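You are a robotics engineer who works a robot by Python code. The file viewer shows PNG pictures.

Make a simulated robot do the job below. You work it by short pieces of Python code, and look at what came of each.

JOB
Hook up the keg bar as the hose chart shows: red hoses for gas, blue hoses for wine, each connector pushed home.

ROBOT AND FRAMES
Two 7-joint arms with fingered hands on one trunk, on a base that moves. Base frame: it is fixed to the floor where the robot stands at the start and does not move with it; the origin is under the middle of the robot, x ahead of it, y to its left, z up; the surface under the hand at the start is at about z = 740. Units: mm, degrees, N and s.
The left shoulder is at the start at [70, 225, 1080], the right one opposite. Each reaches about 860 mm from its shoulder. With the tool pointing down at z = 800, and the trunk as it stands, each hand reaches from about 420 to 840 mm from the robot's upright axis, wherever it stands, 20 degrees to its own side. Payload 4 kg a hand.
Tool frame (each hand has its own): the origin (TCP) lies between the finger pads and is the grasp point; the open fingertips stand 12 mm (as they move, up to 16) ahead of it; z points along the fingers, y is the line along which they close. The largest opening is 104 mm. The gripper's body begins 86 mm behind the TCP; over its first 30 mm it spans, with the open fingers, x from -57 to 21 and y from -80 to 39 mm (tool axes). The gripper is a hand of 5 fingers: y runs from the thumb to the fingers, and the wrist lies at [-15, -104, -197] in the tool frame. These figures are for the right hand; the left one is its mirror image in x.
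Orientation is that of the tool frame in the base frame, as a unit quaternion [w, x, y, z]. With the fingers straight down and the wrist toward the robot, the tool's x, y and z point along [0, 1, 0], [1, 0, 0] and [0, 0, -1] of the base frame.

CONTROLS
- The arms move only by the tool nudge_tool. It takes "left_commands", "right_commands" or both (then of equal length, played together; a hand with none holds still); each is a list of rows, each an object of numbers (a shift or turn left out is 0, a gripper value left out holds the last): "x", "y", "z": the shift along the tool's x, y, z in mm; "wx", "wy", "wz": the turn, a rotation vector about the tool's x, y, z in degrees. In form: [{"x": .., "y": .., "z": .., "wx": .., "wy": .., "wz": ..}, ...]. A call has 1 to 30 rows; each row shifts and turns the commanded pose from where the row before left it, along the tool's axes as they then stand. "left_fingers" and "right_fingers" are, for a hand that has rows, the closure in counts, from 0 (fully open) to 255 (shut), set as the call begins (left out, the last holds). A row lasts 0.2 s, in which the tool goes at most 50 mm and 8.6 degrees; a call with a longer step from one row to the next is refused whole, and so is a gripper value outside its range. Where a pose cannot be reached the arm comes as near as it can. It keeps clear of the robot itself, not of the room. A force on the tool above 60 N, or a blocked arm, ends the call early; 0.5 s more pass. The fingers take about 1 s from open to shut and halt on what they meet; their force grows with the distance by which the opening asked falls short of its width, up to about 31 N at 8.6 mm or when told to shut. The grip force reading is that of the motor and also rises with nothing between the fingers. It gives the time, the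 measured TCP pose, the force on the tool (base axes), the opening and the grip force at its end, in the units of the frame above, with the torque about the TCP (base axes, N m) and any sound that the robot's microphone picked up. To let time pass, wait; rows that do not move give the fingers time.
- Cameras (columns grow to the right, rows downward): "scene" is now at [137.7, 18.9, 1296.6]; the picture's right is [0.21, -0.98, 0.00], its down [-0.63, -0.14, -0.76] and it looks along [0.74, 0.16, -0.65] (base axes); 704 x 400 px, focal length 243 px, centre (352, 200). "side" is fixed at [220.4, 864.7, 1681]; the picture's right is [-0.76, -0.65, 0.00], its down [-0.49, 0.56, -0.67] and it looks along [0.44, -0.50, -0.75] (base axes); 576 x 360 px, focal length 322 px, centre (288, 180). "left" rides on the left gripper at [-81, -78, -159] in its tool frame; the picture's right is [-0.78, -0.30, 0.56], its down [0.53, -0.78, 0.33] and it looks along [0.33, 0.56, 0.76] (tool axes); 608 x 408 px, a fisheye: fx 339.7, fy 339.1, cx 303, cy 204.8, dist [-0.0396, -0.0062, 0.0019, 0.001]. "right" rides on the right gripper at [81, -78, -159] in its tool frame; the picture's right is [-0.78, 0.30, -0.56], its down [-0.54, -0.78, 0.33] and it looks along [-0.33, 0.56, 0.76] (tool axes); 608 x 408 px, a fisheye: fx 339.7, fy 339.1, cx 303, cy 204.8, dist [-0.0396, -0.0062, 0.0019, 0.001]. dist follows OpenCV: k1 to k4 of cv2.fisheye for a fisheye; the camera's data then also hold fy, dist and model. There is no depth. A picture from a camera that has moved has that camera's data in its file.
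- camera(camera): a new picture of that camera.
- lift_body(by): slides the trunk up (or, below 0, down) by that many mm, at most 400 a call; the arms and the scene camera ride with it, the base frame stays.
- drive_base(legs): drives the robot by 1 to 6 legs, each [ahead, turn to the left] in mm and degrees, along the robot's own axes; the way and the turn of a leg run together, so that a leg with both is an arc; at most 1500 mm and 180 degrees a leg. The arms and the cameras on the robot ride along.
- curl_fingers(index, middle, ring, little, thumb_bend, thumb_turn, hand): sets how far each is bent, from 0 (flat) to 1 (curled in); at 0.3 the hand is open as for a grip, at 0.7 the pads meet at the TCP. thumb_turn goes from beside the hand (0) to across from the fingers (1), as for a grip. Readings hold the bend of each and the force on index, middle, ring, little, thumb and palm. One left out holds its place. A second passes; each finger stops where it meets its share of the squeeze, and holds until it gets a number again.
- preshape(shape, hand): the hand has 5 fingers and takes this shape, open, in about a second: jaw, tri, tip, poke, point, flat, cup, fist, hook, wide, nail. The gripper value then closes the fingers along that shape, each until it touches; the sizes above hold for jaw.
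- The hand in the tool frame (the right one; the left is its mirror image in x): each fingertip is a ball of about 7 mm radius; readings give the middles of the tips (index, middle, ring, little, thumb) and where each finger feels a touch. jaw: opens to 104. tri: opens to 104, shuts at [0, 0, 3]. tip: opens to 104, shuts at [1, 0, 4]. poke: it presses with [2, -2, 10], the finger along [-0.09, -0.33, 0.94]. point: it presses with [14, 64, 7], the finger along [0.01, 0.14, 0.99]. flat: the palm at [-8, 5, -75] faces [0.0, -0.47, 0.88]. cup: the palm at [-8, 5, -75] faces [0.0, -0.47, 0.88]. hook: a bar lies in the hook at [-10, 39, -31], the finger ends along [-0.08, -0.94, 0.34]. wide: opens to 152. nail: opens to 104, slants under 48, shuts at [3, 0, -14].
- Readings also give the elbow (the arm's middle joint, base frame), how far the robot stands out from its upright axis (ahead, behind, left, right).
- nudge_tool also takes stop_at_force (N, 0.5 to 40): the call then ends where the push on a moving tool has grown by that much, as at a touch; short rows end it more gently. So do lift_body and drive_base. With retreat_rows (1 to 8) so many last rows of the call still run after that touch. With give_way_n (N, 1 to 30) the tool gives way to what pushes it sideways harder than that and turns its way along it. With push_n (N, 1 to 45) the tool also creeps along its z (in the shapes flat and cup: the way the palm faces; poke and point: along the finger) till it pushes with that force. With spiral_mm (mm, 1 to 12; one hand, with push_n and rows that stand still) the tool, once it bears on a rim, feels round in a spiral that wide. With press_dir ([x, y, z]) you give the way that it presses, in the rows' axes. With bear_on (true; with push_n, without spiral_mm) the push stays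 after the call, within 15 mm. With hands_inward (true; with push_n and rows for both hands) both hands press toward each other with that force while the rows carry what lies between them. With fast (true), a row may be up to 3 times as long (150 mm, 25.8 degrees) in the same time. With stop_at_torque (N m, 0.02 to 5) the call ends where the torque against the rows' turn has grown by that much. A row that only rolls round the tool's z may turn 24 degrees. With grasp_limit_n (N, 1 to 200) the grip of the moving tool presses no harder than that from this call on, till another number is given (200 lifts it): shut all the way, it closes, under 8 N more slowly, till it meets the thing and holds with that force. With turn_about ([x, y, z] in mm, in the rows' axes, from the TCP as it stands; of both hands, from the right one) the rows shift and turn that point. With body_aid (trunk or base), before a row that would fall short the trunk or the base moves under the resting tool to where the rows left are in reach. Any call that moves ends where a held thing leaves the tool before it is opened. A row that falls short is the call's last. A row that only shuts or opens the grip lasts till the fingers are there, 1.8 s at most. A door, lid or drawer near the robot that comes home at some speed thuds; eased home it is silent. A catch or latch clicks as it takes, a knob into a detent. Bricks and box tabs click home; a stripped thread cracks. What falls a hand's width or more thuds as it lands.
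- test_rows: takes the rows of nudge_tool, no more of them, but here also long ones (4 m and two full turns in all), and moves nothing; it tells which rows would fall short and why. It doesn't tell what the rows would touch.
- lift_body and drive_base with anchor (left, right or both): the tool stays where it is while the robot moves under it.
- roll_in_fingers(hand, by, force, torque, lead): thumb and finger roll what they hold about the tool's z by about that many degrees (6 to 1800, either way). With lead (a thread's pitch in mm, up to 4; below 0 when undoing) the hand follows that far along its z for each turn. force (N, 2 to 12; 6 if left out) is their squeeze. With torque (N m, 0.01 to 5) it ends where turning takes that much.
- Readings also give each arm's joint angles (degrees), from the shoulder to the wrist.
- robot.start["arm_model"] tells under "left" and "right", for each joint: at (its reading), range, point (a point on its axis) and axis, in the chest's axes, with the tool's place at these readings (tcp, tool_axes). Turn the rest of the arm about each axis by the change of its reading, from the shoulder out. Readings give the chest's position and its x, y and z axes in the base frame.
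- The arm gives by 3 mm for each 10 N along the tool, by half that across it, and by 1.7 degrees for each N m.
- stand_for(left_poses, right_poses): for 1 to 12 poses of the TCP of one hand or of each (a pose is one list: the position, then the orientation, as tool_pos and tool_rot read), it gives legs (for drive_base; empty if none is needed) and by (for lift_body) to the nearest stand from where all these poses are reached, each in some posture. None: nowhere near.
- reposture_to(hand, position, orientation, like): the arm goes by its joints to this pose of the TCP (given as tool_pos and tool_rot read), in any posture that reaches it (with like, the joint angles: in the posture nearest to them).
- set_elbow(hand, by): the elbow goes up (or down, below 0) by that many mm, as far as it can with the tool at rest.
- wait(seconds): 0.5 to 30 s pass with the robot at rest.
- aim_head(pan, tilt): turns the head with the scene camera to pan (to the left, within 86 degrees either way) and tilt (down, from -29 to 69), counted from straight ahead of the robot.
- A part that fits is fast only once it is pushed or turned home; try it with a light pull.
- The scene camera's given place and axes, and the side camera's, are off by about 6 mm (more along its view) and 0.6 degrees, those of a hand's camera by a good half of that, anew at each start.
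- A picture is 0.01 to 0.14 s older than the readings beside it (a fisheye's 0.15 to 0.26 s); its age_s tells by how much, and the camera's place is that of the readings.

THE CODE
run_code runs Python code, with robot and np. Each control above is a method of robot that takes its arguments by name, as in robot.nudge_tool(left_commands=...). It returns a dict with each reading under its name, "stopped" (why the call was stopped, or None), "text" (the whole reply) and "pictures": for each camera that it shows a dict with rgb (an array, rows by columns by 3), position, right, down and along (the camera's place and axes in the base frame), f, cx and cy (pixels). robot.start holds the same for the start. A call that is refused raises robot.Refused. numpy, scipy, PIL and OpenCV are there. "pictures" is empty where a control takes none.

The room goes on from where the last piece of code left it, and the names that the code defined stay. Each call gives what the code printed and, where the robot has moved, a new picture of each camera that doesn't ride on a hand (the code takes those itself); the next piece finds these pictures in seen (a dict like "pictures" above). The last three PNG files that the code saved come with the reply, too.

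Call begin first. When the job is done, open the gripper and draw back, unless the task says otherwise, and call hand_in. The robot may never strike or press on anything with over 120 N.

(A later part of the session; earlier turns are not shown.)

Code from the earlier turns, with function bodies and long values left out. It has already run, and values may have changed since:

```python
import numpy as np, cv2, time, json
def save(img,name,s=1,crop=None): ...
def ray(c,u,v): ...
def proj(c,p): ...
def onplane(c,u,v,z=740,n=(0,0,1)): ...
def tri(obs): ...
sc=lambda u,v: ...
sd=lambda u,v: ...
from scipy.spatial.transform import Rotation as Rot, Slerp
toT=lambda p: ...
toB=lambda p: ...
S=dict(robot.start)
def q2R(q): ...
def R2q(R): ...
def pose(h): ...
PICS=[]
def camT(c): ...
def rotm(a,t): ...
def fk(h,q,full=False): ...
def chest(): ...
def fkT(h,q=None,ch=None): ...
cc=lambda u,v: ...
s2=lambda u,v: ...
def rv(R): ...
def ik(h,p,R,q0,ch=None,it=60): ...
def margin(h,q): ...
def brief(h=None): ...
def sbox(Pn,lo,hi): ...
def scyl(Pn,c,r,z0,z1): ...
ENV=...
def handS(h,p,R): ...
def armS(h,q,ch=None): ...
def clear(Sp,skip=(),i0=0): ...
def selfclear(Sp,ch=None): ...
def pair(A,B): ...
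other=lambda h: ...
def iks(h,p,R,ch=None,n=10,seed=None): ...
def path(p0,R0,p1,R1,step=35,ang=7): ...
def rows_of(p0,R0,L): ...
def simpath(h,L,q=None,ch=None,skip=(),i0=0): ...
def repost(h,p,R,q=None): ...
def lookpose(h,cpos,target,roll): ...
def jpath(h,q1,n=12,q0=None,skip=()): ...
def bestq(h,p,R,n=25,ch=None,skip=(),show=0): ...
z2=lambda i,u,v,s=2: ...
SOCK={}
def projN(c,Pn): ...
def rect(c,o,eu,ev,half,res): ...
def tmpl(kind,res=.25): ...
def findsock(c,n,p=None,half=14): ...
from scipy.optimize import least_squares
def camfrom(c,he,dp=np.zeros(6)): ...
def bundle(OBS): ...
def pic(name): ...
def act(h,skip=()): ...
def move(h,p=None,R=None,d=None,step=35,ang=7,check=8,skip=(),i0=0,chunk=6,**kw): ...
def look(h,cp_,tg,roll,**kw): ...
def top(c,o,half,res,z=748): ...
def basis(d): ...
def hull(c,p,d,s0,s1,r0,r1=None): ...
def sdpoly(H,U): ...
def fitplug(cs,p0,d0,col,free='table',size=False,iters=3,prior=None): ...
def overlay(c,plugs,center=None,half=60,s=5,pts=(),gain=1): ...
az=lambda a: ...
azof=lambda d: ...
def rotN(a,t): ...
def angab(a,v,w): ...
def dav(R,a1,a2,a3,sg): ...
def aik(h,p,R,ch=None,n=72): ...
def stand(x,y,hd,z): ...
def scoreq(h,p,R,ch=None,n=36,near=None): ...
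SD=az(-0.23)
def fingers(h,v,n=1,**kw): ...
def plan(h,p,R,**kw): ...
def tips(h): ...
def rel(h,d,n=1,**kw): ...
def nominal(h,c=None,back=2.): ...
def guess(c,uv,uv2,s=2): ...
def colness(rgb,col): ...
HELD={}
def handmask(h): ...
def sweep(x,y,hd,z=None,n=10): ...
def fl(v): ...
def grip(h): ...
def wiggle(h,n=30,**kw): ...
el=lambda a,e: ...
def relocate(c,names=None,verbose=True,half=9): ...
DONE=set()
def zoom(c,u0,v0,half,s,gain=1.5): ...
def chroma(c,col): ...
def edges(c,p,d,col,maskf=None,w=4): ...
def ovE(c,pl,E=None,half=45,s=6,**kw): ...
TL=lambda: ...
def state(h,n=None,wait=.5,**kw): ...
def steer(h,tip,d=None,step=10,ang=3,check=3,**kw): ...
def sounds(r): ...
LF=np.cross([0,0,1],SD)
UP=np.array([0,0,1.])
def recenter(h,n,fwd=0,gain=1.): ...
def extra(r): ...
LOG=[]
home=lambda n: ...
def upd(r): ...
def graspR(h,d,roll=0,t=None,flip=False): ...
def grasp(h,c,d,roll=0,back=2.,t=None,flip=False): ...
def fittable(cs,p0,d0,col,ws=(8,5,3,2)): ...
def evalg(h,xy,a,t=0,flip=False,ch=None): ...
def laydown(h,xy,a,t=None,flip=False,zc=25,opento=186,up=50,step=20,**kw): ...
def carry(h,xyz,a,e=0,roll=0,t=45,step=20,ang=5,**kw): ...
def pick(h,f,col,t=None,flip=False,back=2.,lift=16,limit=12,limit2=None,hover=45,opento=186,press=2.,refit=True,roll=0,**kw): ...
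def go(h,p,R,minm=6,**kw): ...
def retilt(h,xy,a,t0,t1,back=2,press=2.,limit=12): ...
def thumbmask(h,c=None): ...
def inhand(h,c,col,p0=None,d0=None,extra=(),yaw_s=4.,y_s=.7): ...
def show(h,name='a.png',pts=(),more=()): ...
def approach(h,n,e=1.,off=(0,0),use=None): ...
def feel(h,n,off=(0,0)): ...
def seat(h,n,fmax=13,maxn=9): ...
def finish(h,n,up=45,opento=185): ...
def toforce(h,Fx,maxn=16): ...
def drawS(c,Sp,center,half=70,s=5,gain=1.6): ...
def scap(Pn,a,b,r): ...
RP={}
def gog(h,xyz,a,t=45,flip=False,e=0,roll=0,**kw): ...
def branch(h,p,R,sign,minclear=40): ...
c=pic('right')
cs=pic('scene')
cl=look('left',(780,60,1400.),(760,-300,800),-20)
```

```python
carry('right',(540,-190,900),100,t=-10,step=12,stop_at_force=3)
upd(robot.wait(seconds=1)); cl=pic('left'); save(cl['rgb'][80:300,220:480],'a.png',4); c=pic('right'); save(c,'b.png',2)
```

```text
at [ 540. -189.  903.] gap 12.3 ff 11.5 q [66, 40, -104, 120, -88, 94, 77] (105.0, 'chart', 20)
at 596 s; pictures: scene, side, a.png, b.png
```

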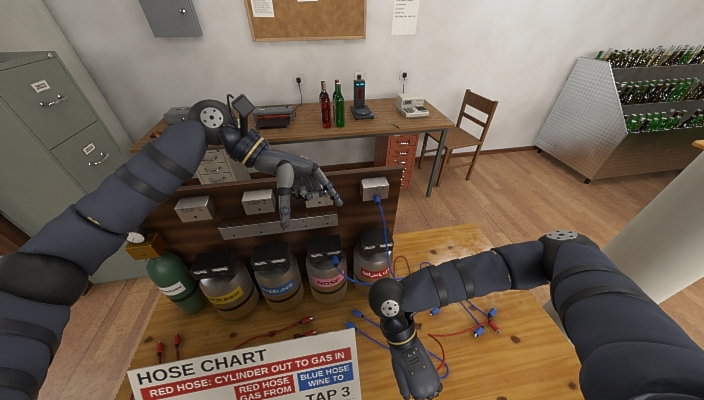

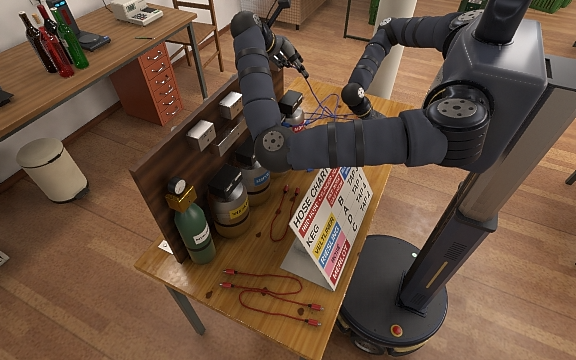

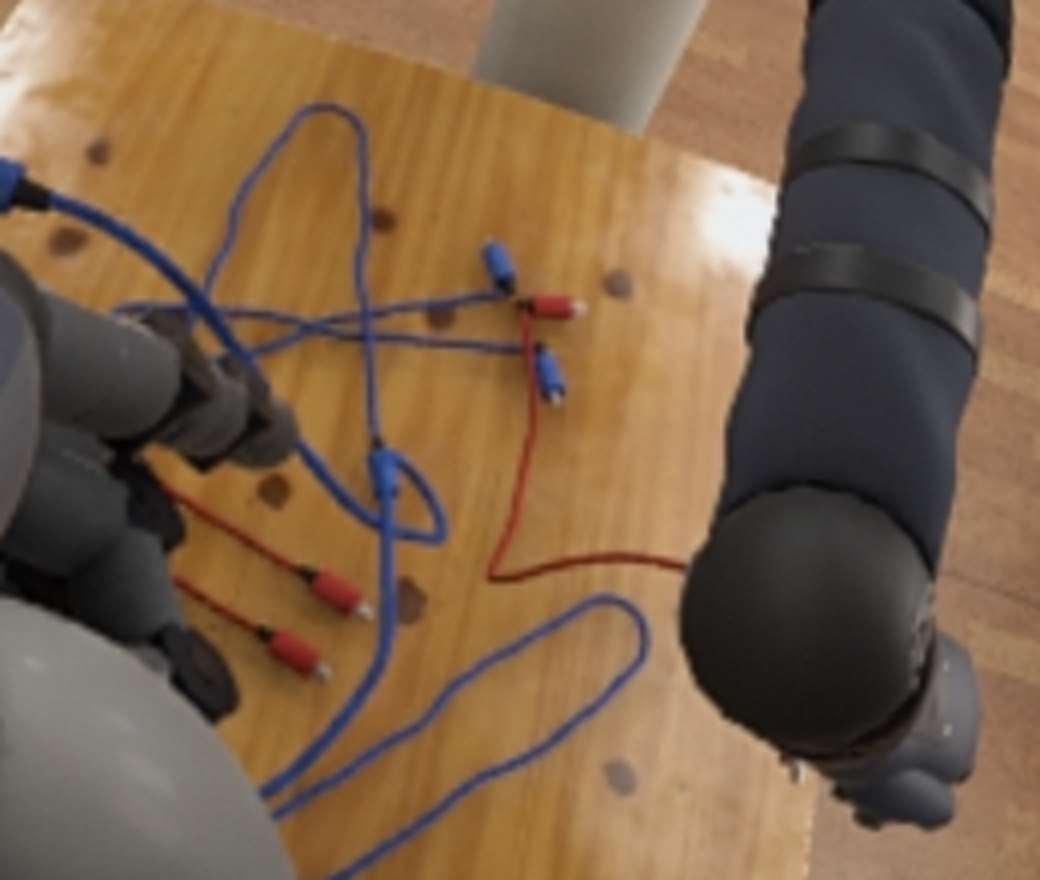

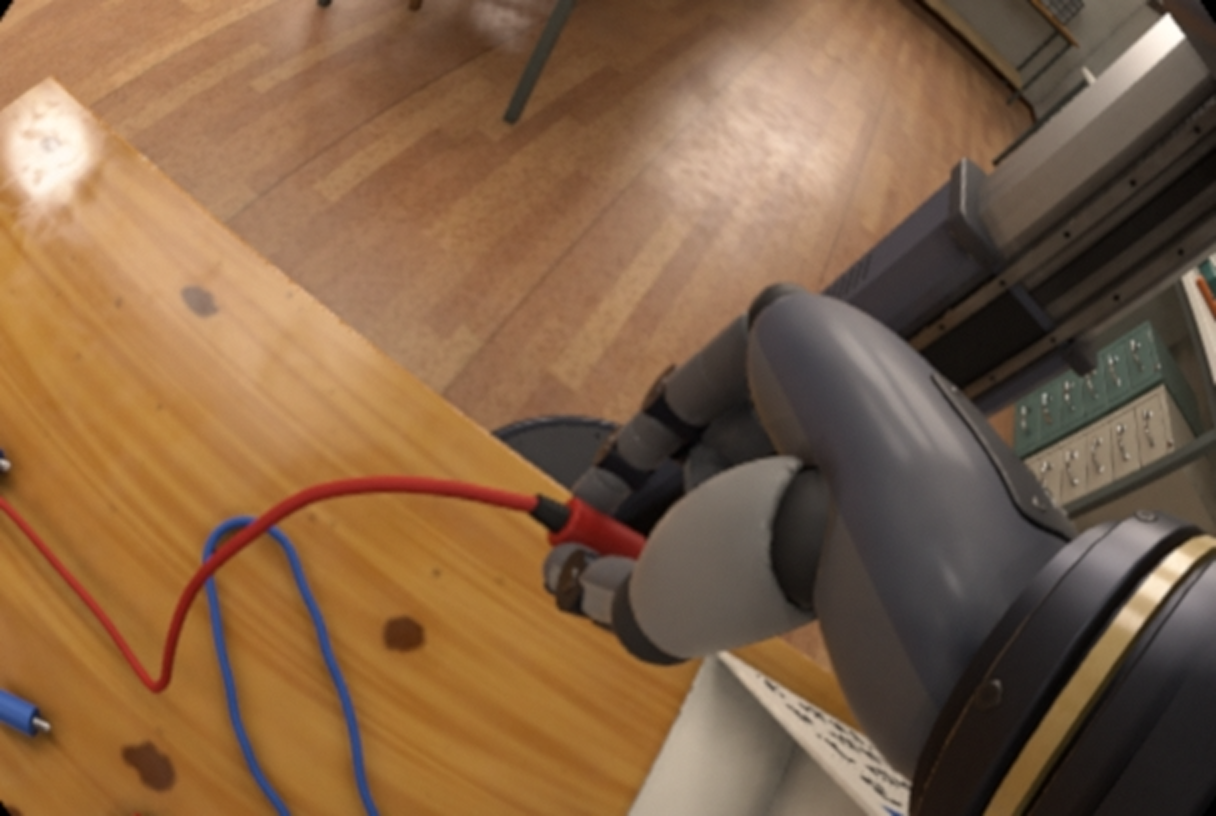

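```python
for t in(5,25,48): print(evalg('right',(545,-205),75,t))
retilt('right',(545,-205),75,5,48,back=6); brief('right')
```

```text
(45, (93.0, 'chart'), [46, 48, -100, 98, -89, 65, 58])
(45, (113.5, 'chart'), [44, 56, -101, 97, -73, 53, 28])
(45, (136.7, 'foot'), [33, 58, -92, 86, -49, 56, -13])
down at [ 542.9 -210.8  753.3] 10.2
  z [747.7 748.9] [-0.1 -0.2  3.1] 12.4 [6.1, 0.0, 0.0, 0.0, 5.2, 0.0]
  z [748.9 750.8] [0.3 0.1 0.6] 12.4 [5.2, 0.1, 0.0, 0.0, 5.0, 0.0]
  z [748.6 750.1] [0.2 0.3 1.7] 12.4 [5.1, 0.0, 0.0, 0.0, 5.1, 0.0]
  z [749.3 750.8] [0.7 0.1 1.6] 12.4 [4.9, 0.0, 0.1, 0.0, 5.0, 0.0]
pressed [0.8 0.4 4.5] [6.5, 0.0, 0.0, 0.0, 5.1, 0.0] [746.9 748.4]
right t 613.3 gap 12.0 [10.9, 0.0, 0.0, 0.0, 10.8, 0.0] tips [[0.7, 13.2, 4.2], [-8.9, -2.9, -58.3], [0.3, -12.1, 1.1]] touch [[1.3, 7.9, 3.8], None, None, None, [0.9, -7.0, 3.1]]
inhand n 30 rms 0.19 t 42.1 yaw 2.9 ahead 3.1 deep 1.6 az 77.9 el 5.8 gap 12.0
right p [ 544.  -212.4  764.8] F [ 0.4 -0.2  0.5] gap 12.0 ff [10.9, 0.0, 0.0, 0.0, 10.8, 0.0] q [28, 60, -84, 89, -53, 59, -9] el [ 449. -500. 1142.]
at 613 s; pictures: scene, side, pick_right.png
```

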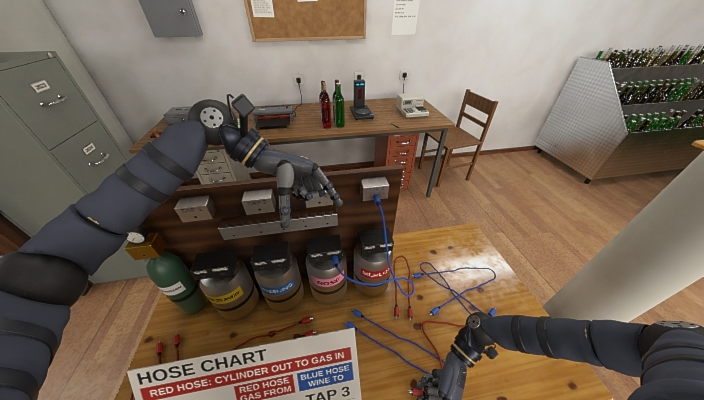

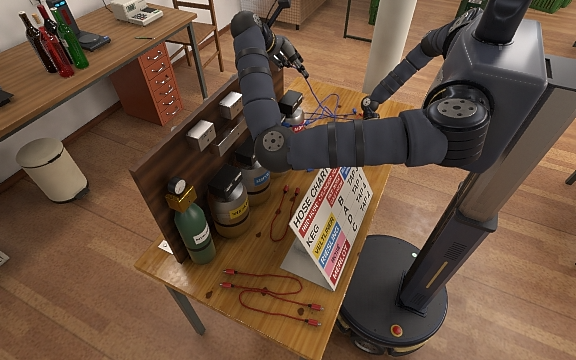

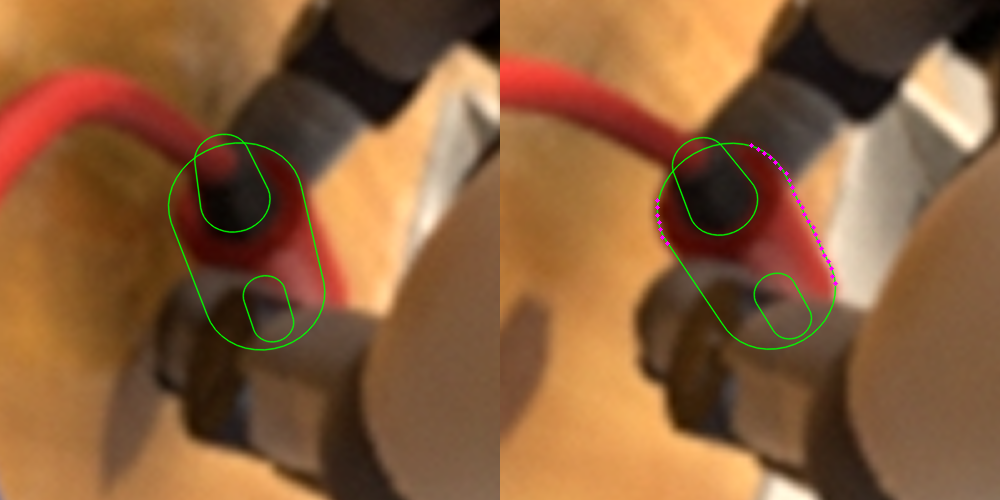

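```python
PARK={'left':grasp('left',(770,260,1290),az(-15),t=45)}
go('left',*PARK['left'])
def tryroute(h,W,t,back=3):
    q=None; pr=pose(h); good=True
    for w in W:
        xyz,a,e,roll=w; p,R=grasp(h,xyz,el(a,e),roll,t=t,back=back); s=simpath(h,path(*pr,p,R),q=q,i0=2); q=s['q']; pr=(p,R)
        print(w,s['ok'],s['clear'],'self',s['self'],'pair',s['pair'],'mg',s['margin'],q.round()); good&=s['ok']
    return good
W=[((640,-270,830),10,5,0),((690,-280,900),-20,5,0),((740,-130,1030),-5,0,10),((775,5,1010),0,0,10),((795,5,963),0,0,10)]
tryroute('right',W,40)
```

```text
at [ 764.  263. 1291.] q [58, 73, -24, 115, 116, -73, -78] el [ 458.  541. 1259.] ((185.6, 'taps', 1), (283.8, 'chart', 26))
((640, -270, 830), 10, 5, 0) True (30.2, 'table', 2) self 122 pair 622 mg 34 [ -2.  76. -56. 110.   2.  12. -22.]
((690, -280, 900), -20, 5, 0) True (105.4, 'table', 2) self 133 pair 573 mg 16 [-32.  59. -11. 128.  14. -22. -29.]
((740, -130, 1030), -5, 0, 10) True (70.4, 'chart', 4) self 113 pair 367 mg 6 [ 24.  43. -38. 137.  37. -75. -39.]
((775, 5, 1010), 0, 0, 10) True (70.4, 'chart', 4) self 106 pair 266 mg 9 [ 34.  20. -52. 121.  26. -79. -40.]
((795, 5, 963), 0, 0, 10) True (21.1, 'chart', 18) self 104 pair 278 mg 27 [ 31.  21. -53. 114.  25. -70. -43.]
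at 618 s; pictures: scene, side
```

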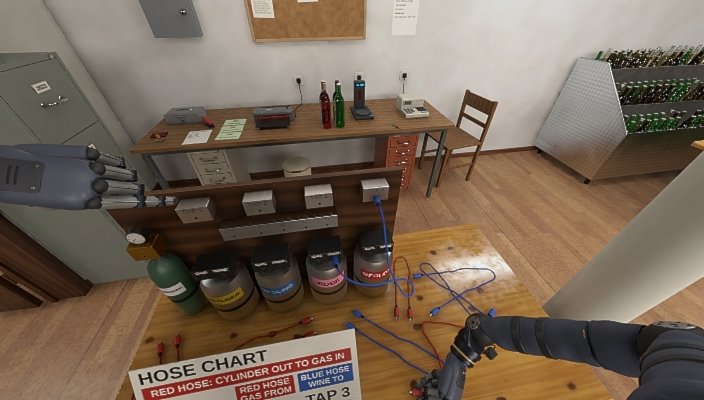

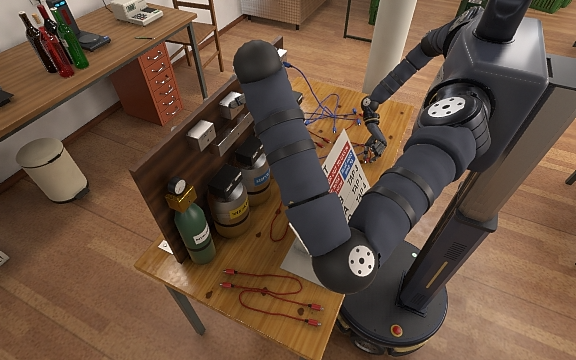

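```python
def route(h,W,t,**kw):
    for i,w in enumerate(W):
        xyz,a,e,roll=w; carry(h,xyz,a,e,roll,t=t,i0=2,**kw)
route('right',W[:2],40,step=25,ang=6)
W2=[((740,-130,1030),-5,0,10),((780,5,1010),0,0,15),((800,5,963),0,0,15)]
if tryroute('right',W2,38) and S['right_joint angles'][5]<0:
    route('right',W2,38,step=25,ang=6); state('right','G3'); show('right',pts=[SOCK['G3']]); save(HELD['right']['cam'],'b.png',2); print(act('right'))
```

```text
at [ 635. -271.  831.] gap 12.2 ff 10.8 q [-4, 76, -55, 111, 0, 12, -21] (230.0, 'table', 20)
at [ 687. -278.  903.] gap 12.2 ff 10.6 q [-32, 61, -11, 128, 14, -23, -26] (279.6, 'table', 20)
((740, -130, 1030), -5, 0, 10) True (71.9, 'chart', 4) self 114 pair 367 mg 6 [ 27.  44. -39. 137.  41. -77. -38.]
((780, 5, 1010), 0, 0, 15) True (72.8, 'chart', 4) self 111 pair 253 mg 10 [ 39.  18. -55. 118.  28. -84. -39.]
((800, 5, 963), 0, 0, 15) True (28.6, 'plugs', 10) self 107 pair 263 mg 29 [ 36.  19. -56. 111.  26. -76. -42.]
at [ 736. -129. 1032.] gap 12.2 ff 10.6 q [27, 44, -39, 136, 41, -76, -38] (209.5, 'chart', 20)
at [ 775.    6. 1014.] gap 12.2 ff 10.8 q [40, 19, -55, 118, 29, -84, -38] (117.7, 'chart', 21)
at [794.   4. 966.] gap 12.2 ff 10.7 q [37, 20, -57, 112, 26, -75, -41] (88.1, 'chart', 20)
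inhand n 31 rms 0.18 t 34.8 yaw 1.2 ahead 4.5 deep 1.3 az 1.8 el 3.0 gap 12.2
   tip-sock: along -22.1 left 0.8 up 3.3 reloc [ 0.7 -0.5 -0.3] F [ 0.3 -0.2 -0.1] ff 10.7
((22.7, 'plugs', 1), (87.5, 'chart', 20))
at 630 s; pictures: scene, side, a.png, b.png
```

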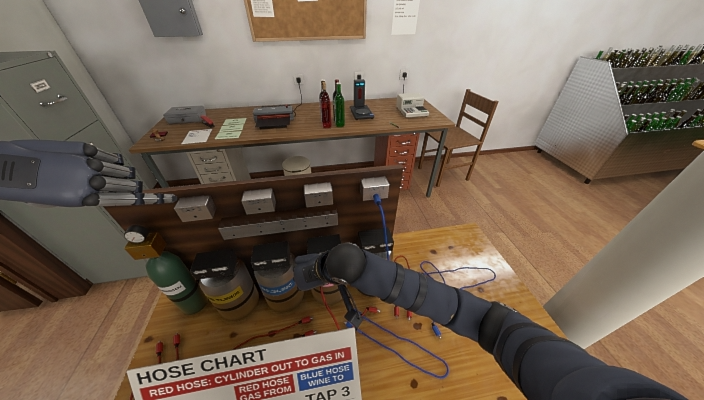

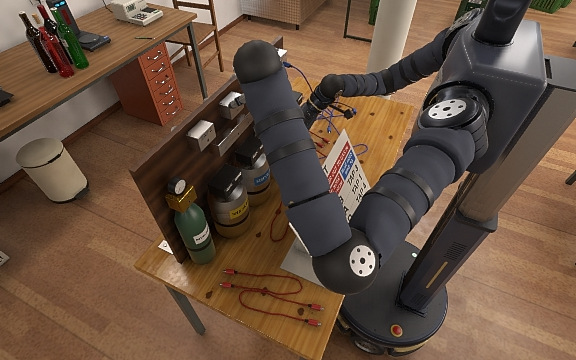

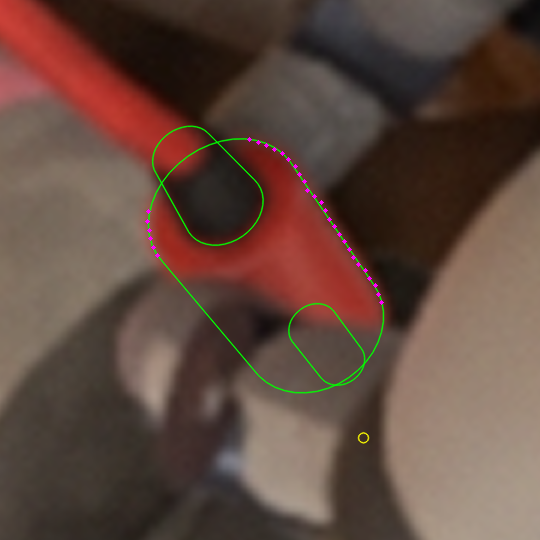

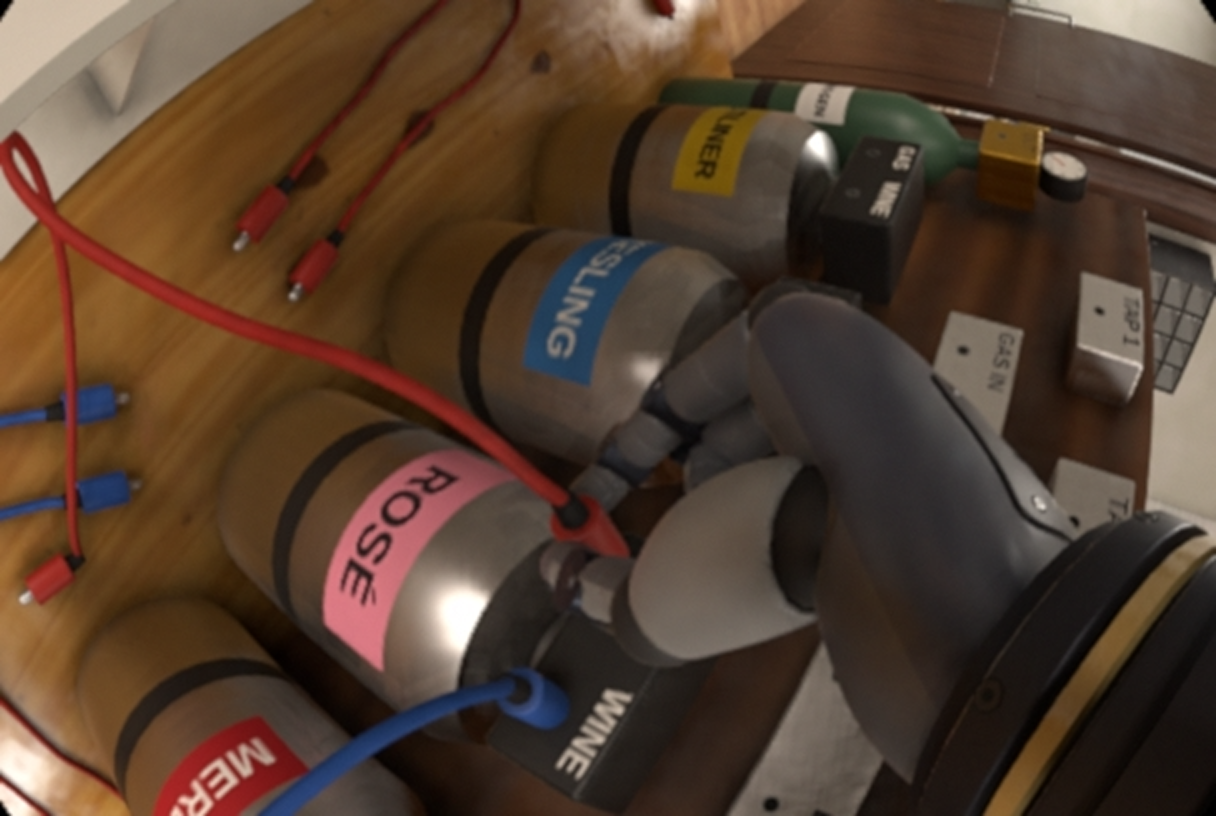

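```python
def snapped(t0): return any(t>t0 and any('snap' in e for e in ex) for t,ex in LOG)
def seat(h,n,fmax=13.5,maxn=9):
    H=HELD[h]; t0=S['t']
    for i in range(maxn):
        d=H['dw']; F=-toT(S[h+'_force'])@SD; dep=(H['tip']-SOCK[n])@SD
        arm=TL()+H['ahead']-np.clip(dep,0,8)*.7; e=-(d-SD*(d@SD))*arm
        if snapped(t0): break
        fw=float(np.clip((fmax+.5*i-F)*.45,0,3.5))
        rel(h,-e*.85+SD*fw-UP*.1*fw,3); print('   off %.1f %.1f fw %.1f'%(e@LF,e[2],fw)); H=state(h,n)
        e2=H['tip']-SOCK[n]
        if H['ahead']<-5 or H['deep']<-3.5 or np.hypot(e2@LF,e2[2])>4.5 or np.degrees(np.arccos(H['dw']@SD))>14: print('slipping or missed'); break
    return snapped(t0)
def insert(h,n,off=(0,.5)):
    approach(h,n,off=off); d=feel(h,n,off=off)
    if d<1: show(h,pts=[SOCK[n]]); print('seems to miss'); return False
    ok=seat(h,n); show(h,pts=[SOCK[n]]); print('snapped',ok); return ok
ok=insert('right','G3')
```

```text
inhand n 31 rms 0.25 t 33.9 yaw 1.2 ahead 3.9 deep 1.9 az 0.3 el 2.0 gap 12.1
   tip-sock: along -12.7 left 0.4 up 2.2 reloc [ 0.9 -0.8  0.7] F [-0.4 -0.5 -0.5] ff 11.1
inhand n 31 rms 0.22 t 33.2 yaw 1.4 ahead 4.0 deep 1.7 az 0.7 el 2.6 gap 12.1
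   tip-sock: along -2.9 left -0.3 up 1.0 reloc [ 0.9 -1.8  0.3] F [ 0.   0.5 -0.4] ff 11.2
   clearance at home (15.2, 'heads', 6)
   feel: stopped in row 10 (r [-1.  -0.  -0.3]
inhand n 31 rms 0.24 t 34.5 yaw 2.5 ahead 3.4 deep 1.6 az 1.4 el 1.0 gap 12.1
   tip-sock: along 1.6 left 1.2 up -0.2 reloc [ 0.8 -0.1 -0.3] F [-1.9  0.6 -0.7] ff 11.7
   off -0.7 -0.4 fw 3.5
inhand n 34 rms 0.21 t 35.4 yaw 2.4 ahead 2.6 deep 1.6 az 1.1 el 0.1 gap 12.1
   tip-sock: along 2.2 left 1.2 up -0.4 reloc [ 1.5 -0.2  0.3] F [-6.   0.9 -0.8] ff 12.0
   off -0.5 -0.0 fw 3.5
inhand n 34 rms 0.23 t 36.5 yaw 0.4 ahead 2.4 deep 1.5 az -1.1 el -0.5 gap 12.1
   tip-sock: along 2.9 left 1.9 up -1.1 reloc [ 1.  -0.2  0.8] F [-9.   0.3 -0.7] ff 12.1
   off 0.3 0.2 fw 2.5
inhand n 36 rms 0.35 t 37.6 yaw 0.1 ahead 1.2 deep 1.8 az -1.6 el -1.6 gap 12.2
   tip-sock: along 2.8 left 1.9 up -0.9 reloc [ 0.6 -0.7 -0. ] F [-10.8   0.1   0.2] ff 12.0
   off 0.5 0.6 fw 1.9
inhand n 37 rms 0.24 t 35.6 yaw -1.1 ahead 1.4 deep 2.5 az -2.2 el 0.5 gap 12.3
   tip-sock: along 3.6 left 1.6 up -0.7 reloc [ 1.2 -0.3  0.9] F [-13.1   0.1   0.4] ff 12.3
   off 0.7 -0.2 fw 1.1
inhand n 35 rms 0.27 t 37.0 yaw 0.9 ahead 0.0 deep 2.0 az -0.7 el -1.3 gap 12.5
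   tip-sock: along 4.0 left 1.8 up -0.8 reloc [ 0.9 -0.1  1. ] F [-13.5   0.2  -0.2] ff 12.5
   off 0.2 0.4 fw 1.1
  >> 645.5 ['heard: snap']
inhand n 35 rms 0.26 t 33.4 yaw 2.7 ahead 0.1 deep 3.0 az 1.9 el 1.9 gap 12.4
   tip-sock: along 7.1 left 0.9 up 0.3 reloc [ 0.4 -0.1  0.2] F [-9.7 -0.2  0.6] ff 12.5
snapped True
at 646 s; pictures: scene, side, a.png
```

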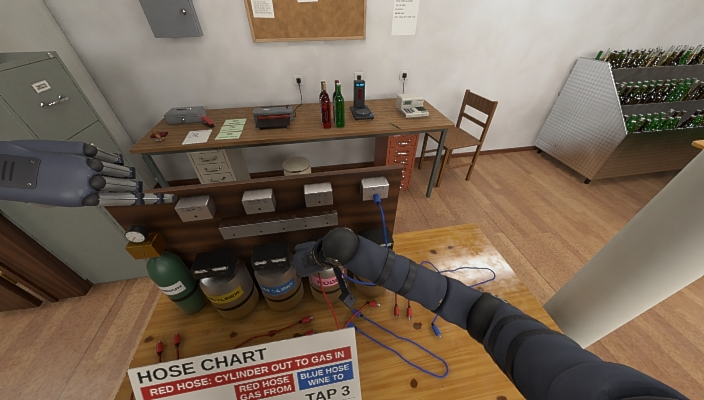

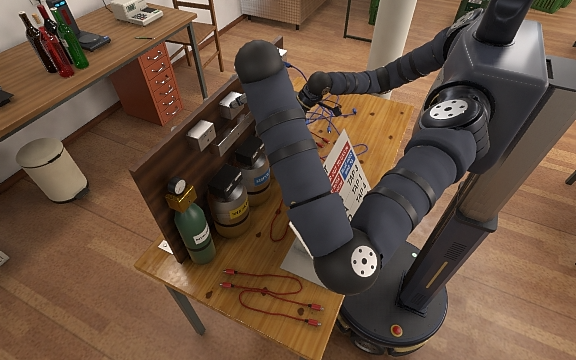

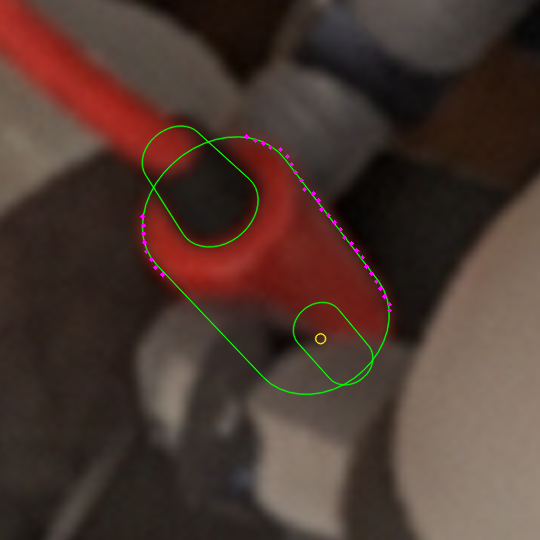

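```python
def finish(h,n,up=45,opento=185):
    F=toforce(h,3.2); H=state(h,n); dep=(H['tip']-SOCK[n])@SD; print('pull test',F,round(dep,1))
    if F@SD<1.8 or dep<5.5: raise Exception('not fast')
    toforce(h,0); fingers(h,opento,4); upd(robot.wait(seconds=.5)); DONE.add(n); HELD.pop(h,None)
    r=rel(h,-SD*25+UP*up,5,stop_at_force=3); 
    if r['stopped']: raise Exception('snag')
finish('right','G3')
move('right',d=(-40,-20,90),stop_at_force=3,step=20,i0=2); upd(robot.wait(seconds=.5)); cr=relocate(pic('right')); save(cr,'b.png',2)
save(overlay(cr,[home('G3'),home('W3')],half=50,s=5,gain=1.5),'a.png'); brief('right')
```

```text
inhand n 32 rms 0.33 t 32.7 yaw 1.7 ahead 0.9 deep 1.9 az 0.9 el 3.1 gap 10.6
   tip-sock: along 6.8 left -0.1 up 1.1 reloc [ 0.7 -1.   0.2] F [ 2.8 -0.8  1.4] ff 10.1
pull test [ 2.7 -1.5  1.3] 6.8
reloc right ['T1', 'T3', 'C', 'W2', 'G2', 'G1', 'W1', 'G4', 'W4'] [ 0.8 -0.5  0.4] [ 3.  1. -4.] rms 0.11
right p [ 763.1  -17.6 1096.5] F [ 0.2 -0.5 -0.8] gap 25.6 ff [0.0, 0.0, 0.0, 0.0, 0.0, 0.1] q [49, 18, -49, 125, 39, -98, -33] el [ 610. -310. 1097.]
at 662 s; pictures: scene, side, b.png, a.png
```

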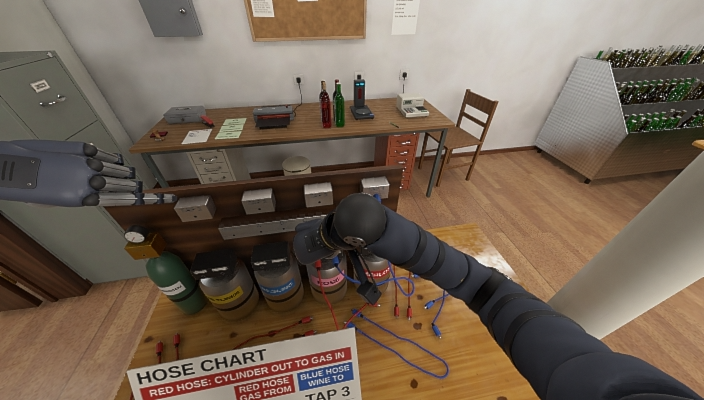

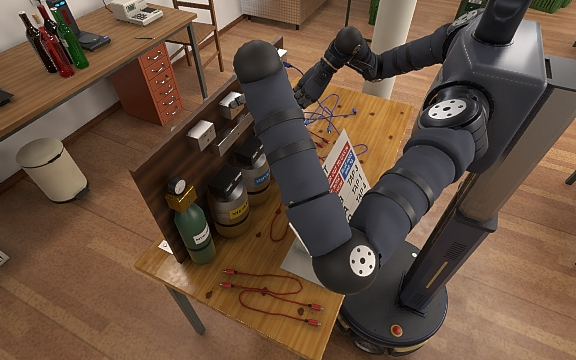

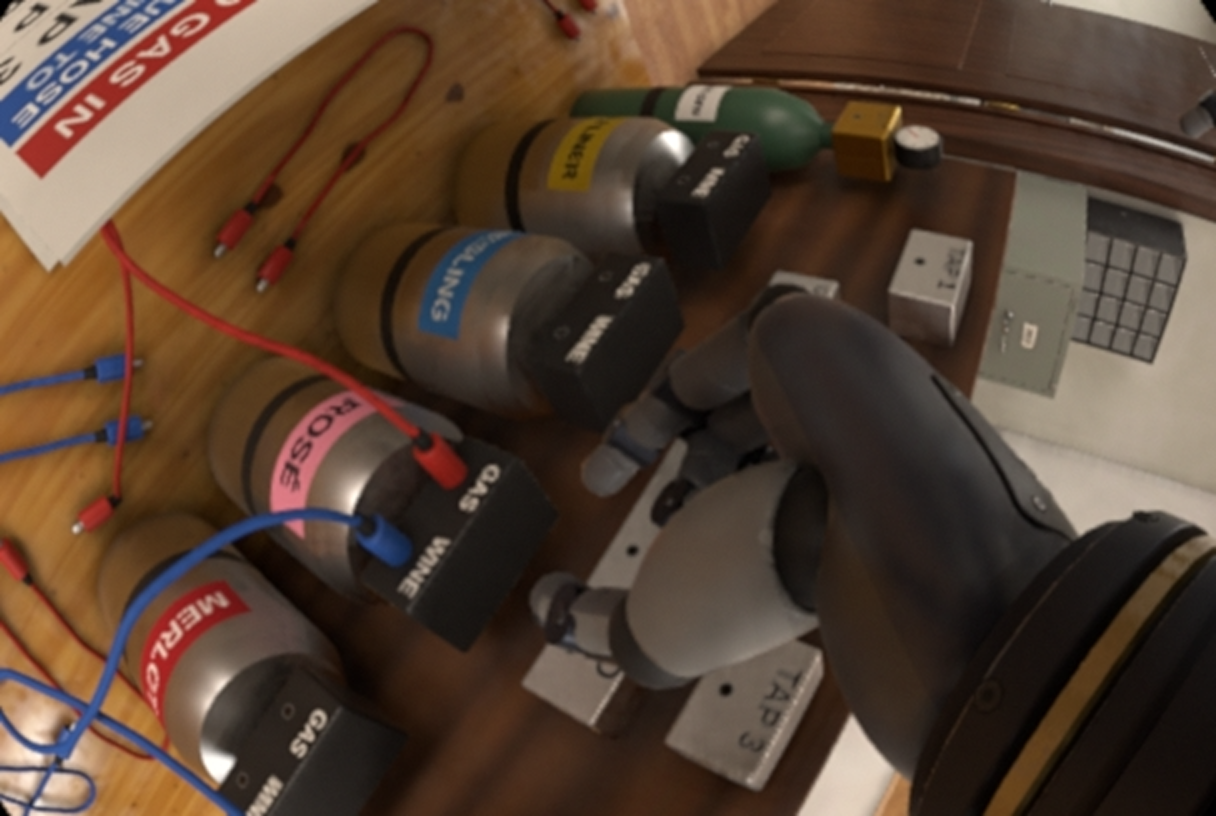

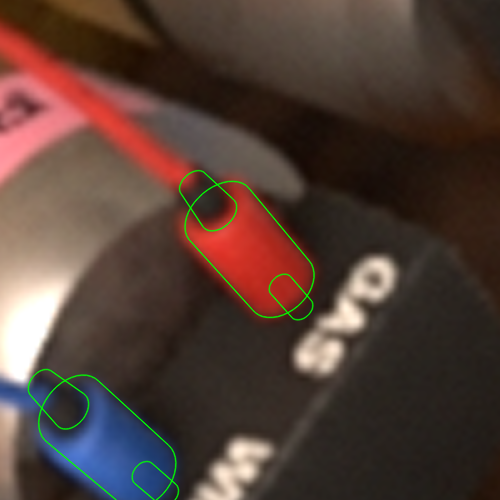

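```python
crA=cr
gog('right',(720,-240,1130),-10,35,minm=3); gog('right',(660,-330,950),10,35,minm=3)
upd(robot.wait(seconds=.5)); crB=relocate(pic('right')); save(crB,'b.png',2); cs=pic('scene'); save(cs['rgb'][170:390,290:560],'a.png',4)
```

```text
off [-0.3  2.4 -3.4] 0.3 []
at [ 716. -237. 1130.] q [10, 55, 6, 140, 75, -78, -45] el [ 416. -498. 1114.] ((144.1, 'plugs', 0), (303.9, 'pillar', 25))
at [ 656. -333.  955.] q [-27, 42, 27, 120, 91, -76, -110] el [ 265. -449. 1076.] ((198.1, 'kegs', 0), (294.3, 'pillar', 20))
relocate: too few 0
at 668 s; pictures: scene, side, b.png, a.png
```

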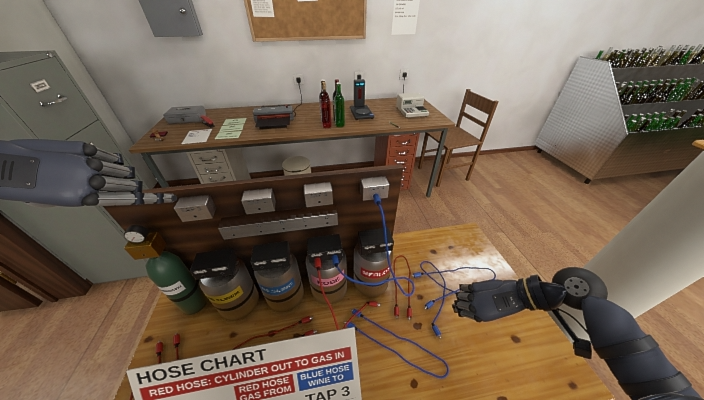

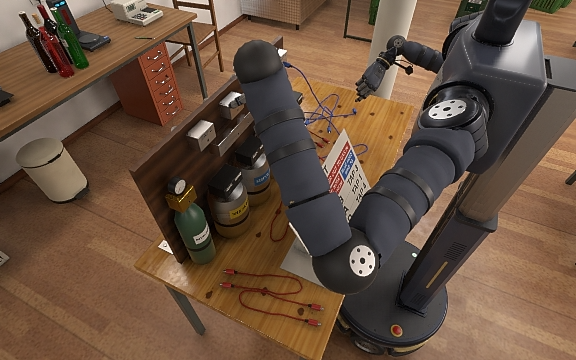

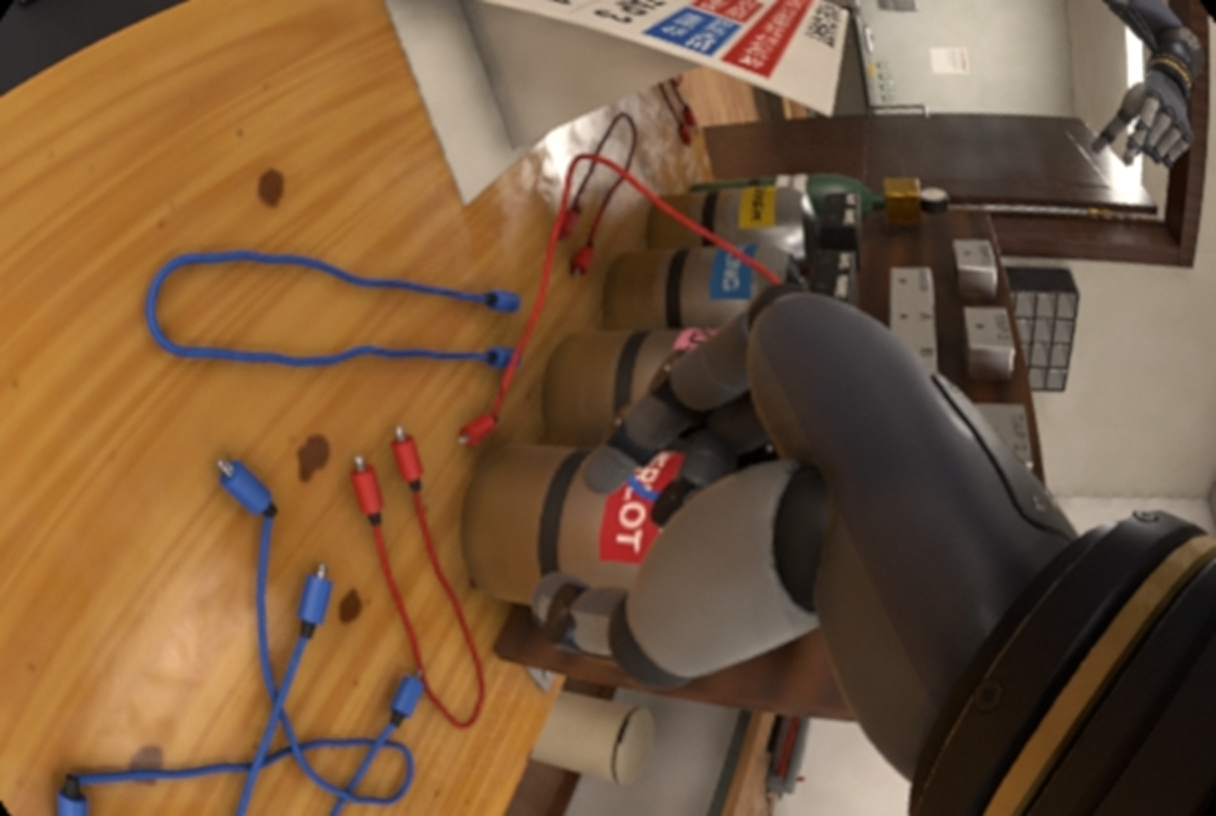

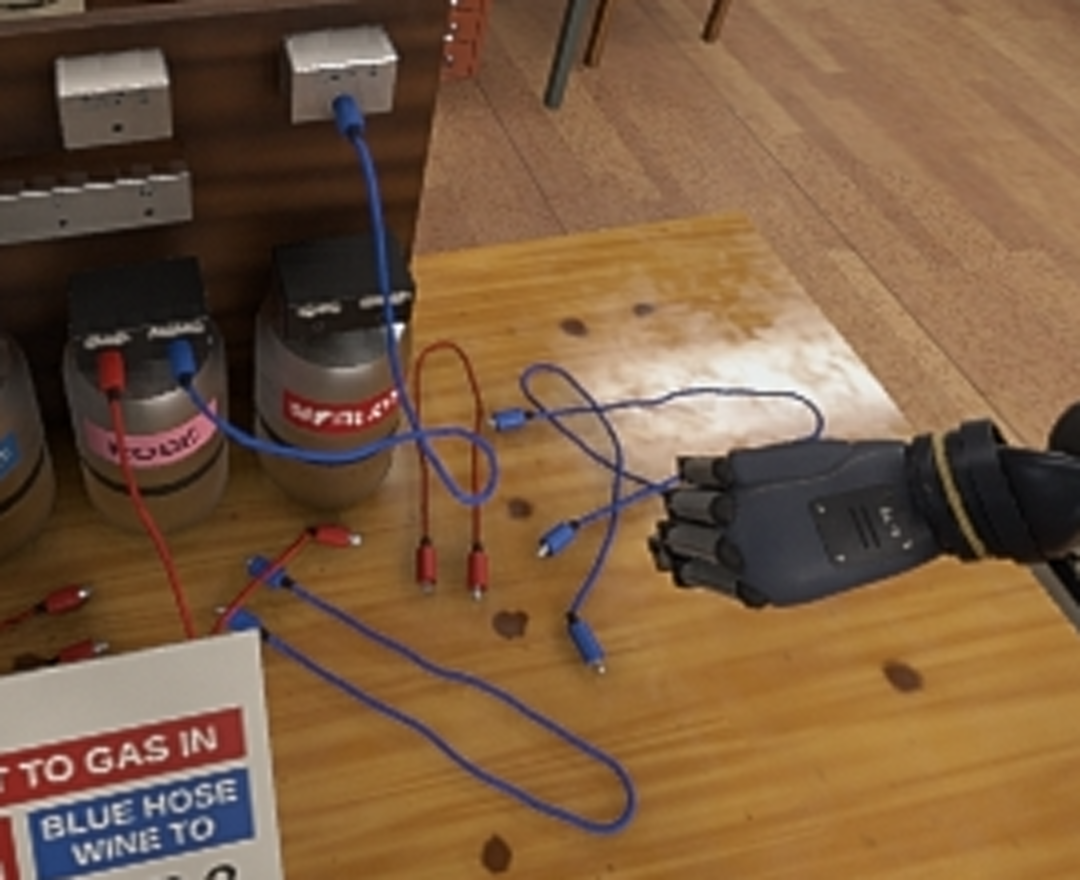

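```python
f=fitplug([crA,crB],*guess(crB,(478,430),(495,418)),'r',iters=3); fr=fittable([crA,crB],*f[:2],'r',(4,3,2)); print(fr[0],azof(fr[1]),fr[2])
# head camera correction from the sockets
SC=np.zeros(6)
def scam(c,x=None):
    x=SC if x is None else x; C=np.c_[c['right'],c['down'],c['along']]; o=dict(c); C2=C@Rot.from_rotvec(np.radians(x[3:])).as_matrix()
    o.update(position=c['position']+C@x[:3],right=C2[:,0],down=C2[:,1],along=C2[:,2]); return o
obs=[]
for c in [c for c in PICS if c['name']=='scene']:
    for n in['T1','T2','T3','IN','A','B','C','D']:
        u,s,dd,im=findsock(c,n,half=17)
        if s>.8: obs.append((c,SOCK[n],u))
obs+=[(cs,RP['R1a'][0],np.array([290+427/4-.4,170+563/4-.4])),(cs,RP['R1b'][0],np.array([290+477/4-.4,170+570/4-.4]))]
fS=lambda x:np.r_[np.concatenate([projN(scam(c,x),p)-u for c,p,u in obs])/.4,x/np.array([6,6,8,.6,.6,.6])]
s=least_squares(fS,np.zeros(6),loss='cauchy'); SC=s.x; print(len(obs),SC*[1,1,1,100,100,100],np.median(np.abs(s.fun))*.4)
def dense(pl,st=3):
    pl=np.array(pl,float); s=np.r_[0,np.cumsum(np.linalg.norm(np.diff(pl,axis=0),axis=1))]; t=np.arange(0,s[-1],st); return np.c_[np.interp(t,s,pl[:,0]),np.interp(t,s,pl[:,1])]
def trace(cA,A,cB,B):
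    A=dense(A,4); B=dense(B,1); ra=[ray(cA,*u) for u in A]; rb=[ray(cB,*u) for u in B]; oa=ra[0][0]; ob=rb[0][0]
    Da=np.array([r[1] for r in ra]); Db=np.array([r[1] for r in rb]); N=np.cross(Da[:,None],Db[None]); C=np.abs(N@(ob-oa))/np.linalg.norm(N,axis=2)
    Acc=C.copy(); 
    for i in range(1,len(A)): Acc[i]+=np.minimum.accumulate(Acc[i-1])
    j=int(Acc[-1].argmin()); out=[]
    for i in range(len(A)-1,-1,-1):
        out.append(tri([(cA,*A[i]),(cB,*B[j])])[0])
        if i: j=int(Acc[i-1,:j+1].argmin())
    return np.array(out[::-1])
A=np.array([(365,522),(310,514),(255,524),(200,550),(150,595),(122,640),(100,705),(70,735),(40,745),(5,720),(2,675),(50,690),(120,730),(240,812)])/2
B=np.array([(190,385),(215,425),(260,450),(330,458),(390,443),(430,432),(470,434),(493,460),(488,492),(462,498),(435,465),(405,400),(385,300),(378,210),(358,140)])/4+[290,170]
T3d=trace(crA,A,scam(cs),B); print(T3d[::5].round())
```

```text
[ 793.9 -155.4  747.9] -110.22759754256994 0.4167840390428672
54 [  4.1  -4.  -15.6 -25.5  35.1  37.5] 0.061699632878514876
[[ 779.  -47. 1002.]
 [ 797.  -54.  959.]
 [ 653.  -66. 1131.]
 [ 672.  -72. 1097.]
 [ 697.  -84. 1051.]
 [ 701.  -96. 1039.]
 [ 690. -104. 1053.]
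 [ 660.  -99. 1102.]
 [ 641.  -92. 1137.]
 [ 631.  -89. 1154.]
 [ 740. -199.  970.]
 [ 748. -238.  931.]
 [ 735. -243.  915.]
 [ 735. -237.  888.]
 [ 726. -198.  949.]
 [ 742. -194.  955.]
 [ 753. -188.  969.]
 [ 763. -183.  984.]
 [ 775. -182.  994.]
 [ 791. -183. 1001.]]
at 668 s; pictures: none, as the robot has not moved
```

```python
A=np.array([(572,558),(610,520),(632,480),(636,430),(638,392),(655,398),(662,420),(648,432),(615,412),(580,370),(540,315),(500,278),(465,260)])/2
T3d=trace(PICS[118],A,scam(cs),B); print(T3d[::4].round())
CAB={'b3':T3d}
def cabclear(Sp):
    return {k:(round(float((np.linalg.norm(Sp[:,None,:3]-v[None],axis=2)-Sp[:,None,3]).min())),int((np.linalg.norm(Sp[:,None,:3]-v[None],axis=2)-Sp[:,None,3]).min(1).argmin())) for k,v in CAB.items()}
for flip in(False,True):
  for t in(-45,-35,-20,0,20):
    p,R=grasp('right',fr[0],fr[1],t=t,flip=flip); print(flip,t,evalg('right',fr[0],azof(fr[1]),t,flip),cabclear(handS('right',p,R)),clear(handS('right',p,R),i0=2))
```

```text
[[ 760.  -74.  966.]
 [ 750.  -96.  962.]
 [ 741. -115.  967.]
 [ 736. -139.  970.]
 [ 738. -163.  969.]
 [ 742. -192.  966.]
 [ 742. -221.  958.]
 [ 720. -229.  921.]
 [ 736. -196.  950.]
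 [ 762. -182.  987.]
 [ 781. -178. 1016.]
 [ 797. -174. 1043.]
 [ 812. -175. 1064.]
 [ 827. -176. 1082.]
 [ 842. -173. 1099.]
 [ 858. -172. 1108.]]
False -45 (45, (-12.9, 'kegs'), [-1, 26, -27, 83, 27, -16, 56]) {'b3': (15, 19)} (-12.9, 'kegs', 3)
False -35 (45, (-16.2, 'kegs'), [2, 28, -33, 88, 7, -28, 73]) {'b3': (9, 16)} (-16.2, 'kegs', 3)
False -20 (45, (-20.8, 'kegs'), [4, 23, -32, 91, -2, -47, 68]) {'b3': (-5, 16)} (-20.8, 'kegs', 3)
False 0 (42, (-24.7, 'kegs'), [46, 31, -94, 88, 10, -68, 104]) {'b3': (1, 17)} (-24.7, 'kegs', 3)
False 20 (18, (-25.1, 'kegs'), [54, 18, -105, 77, 22, -83, 98]) {'b3': (-1, 17)} (-25.1, 'kegs', 3)
True -45 (-99, (-12.1, 'kegs'), None) {'b3': (67, 15)} (-12.1, 'kegs', 10)
True -35 (16, (-18.7, 'kegs'), [52, 21, -87, 33, -54, 79, 2]) {'b3': (63, 15)} (-18.7, 'kegs', 15)
True -20 (-6, (-50.1, 'kegs'), [53, 18, -81, 34, -72, 83, 19]) {'b3': (70, 15)} (-50.1, 'kegs', 16)
True 0 (-99, (-76.3, 'kegs'), None) {'b3': (87, 17)} (-76.3, 'kegs', 15)
True 20 (-99, (-50.5, 'kegs'), None) {'b3': (94, 18)} (-50.5, 'kegs', 16)
at 668 s; pictures: none, as the robot has not moved
```

```python
ENV['kegs']=lambda Pn:np.min([scyl(Pn,(880,y),60,740,930) for y in(280,130,-19,-169)],0)
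def openS(h,p,R,w=7):
    A=handS(h,p,R); y=R[:,1]
    for i,k in[(0,1),(2,.9),(3,.7),(1,-1),(10,-.8),(11,-.4)]: A[i,:3]+=y*w*k
    return A
for a in(-125,-135,-145):
  for t in(-30,-38):
    p,R=grasp('right',fr[0],az(a),t=t,back=0); A=openS('right',p,R); print(a,t,evalg('right',fr[0],a,t),cabclear(A),clear(A,('table',)),clear(A,i0=2))
for t in(-38,0,25,50): print(t,evalg('right',(585,-175),0,t),evalg('right',(585,-175),-40,t))
save(top(scam(cs),(680,-220),(200,200),.5,z=745),'a.png')
```

```text
-125 -30 (45, (-4.9, 'kegs'), [2, 23, -35, 91, -15, -44, 96]) {'b3': (17, 18)} (-6.5, 'kegs', 3) (-6.5, 'kegs', 3)
-125 -38 (45, (-1.7, 'kegs'), [-2, 23, -31, 89, -17, -33, 100]) {'b3': (28, 15)} (-4.8, 'kegs', 2) (-4.8, 'kegs', 2)
-135 -30 (45, (1.0, 'kegs'), [4, 22, -40, 91, -23, -54, 111]) {'b3': (17, 18)} (-0.9, 'kegs', 2) (-0.9, 'kegs', 2)
-135 -38 (45, (2.8, 'kegs'), [0, 23, -37, 90, -28, -44, 119]) {'b3': (25, 18)} (1.0, 'kegs', 2) (1.0, 'kegs', 2)
-145 -30 (37, (5.6, 'kegs'), [12, 25, -54, 89, -22, -66, 129]) {'b3': (12, 18)} (5.0, 'kegs', 2) (5.0, 'kegs', 2)
-145 -38 (41, (7.7, 'kegs'), [3, 21, -43, 89, -33, -55, 131]) {'b3': (23, 18)} (5.4, 'kegs', 0) (7.2, 'kegs', 2)
-38 (45, (78.5, 'foot'), [42, 41, -90, 73, -61, 64, 112]) (45, (92.1, 'foot'), [-8, 34, -19, 87, 86, -65, -45])
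0 (40, (80.4, 'foot'), [-13, 30, -17, 104, 60, -70, -77]) (31, (82.9, 'foot'), [-9, 51, -46, 113, 27, -31, 1])
25 (33, (76.9, 'chart'), [23, 61, -91, 111, -10, -13, 9]) (28, (65.1, 'chart'), [-28, 35, -33, 116, -17, -35, 1])
50 (39, (73.9, 'foot'), [13, 58, -93, 105, -84, -32, 58]) (8, (51.1, 'chart'), [5, 42, -88, 106, -58, -70, 45])
at 668 s; pictures: a.png
```

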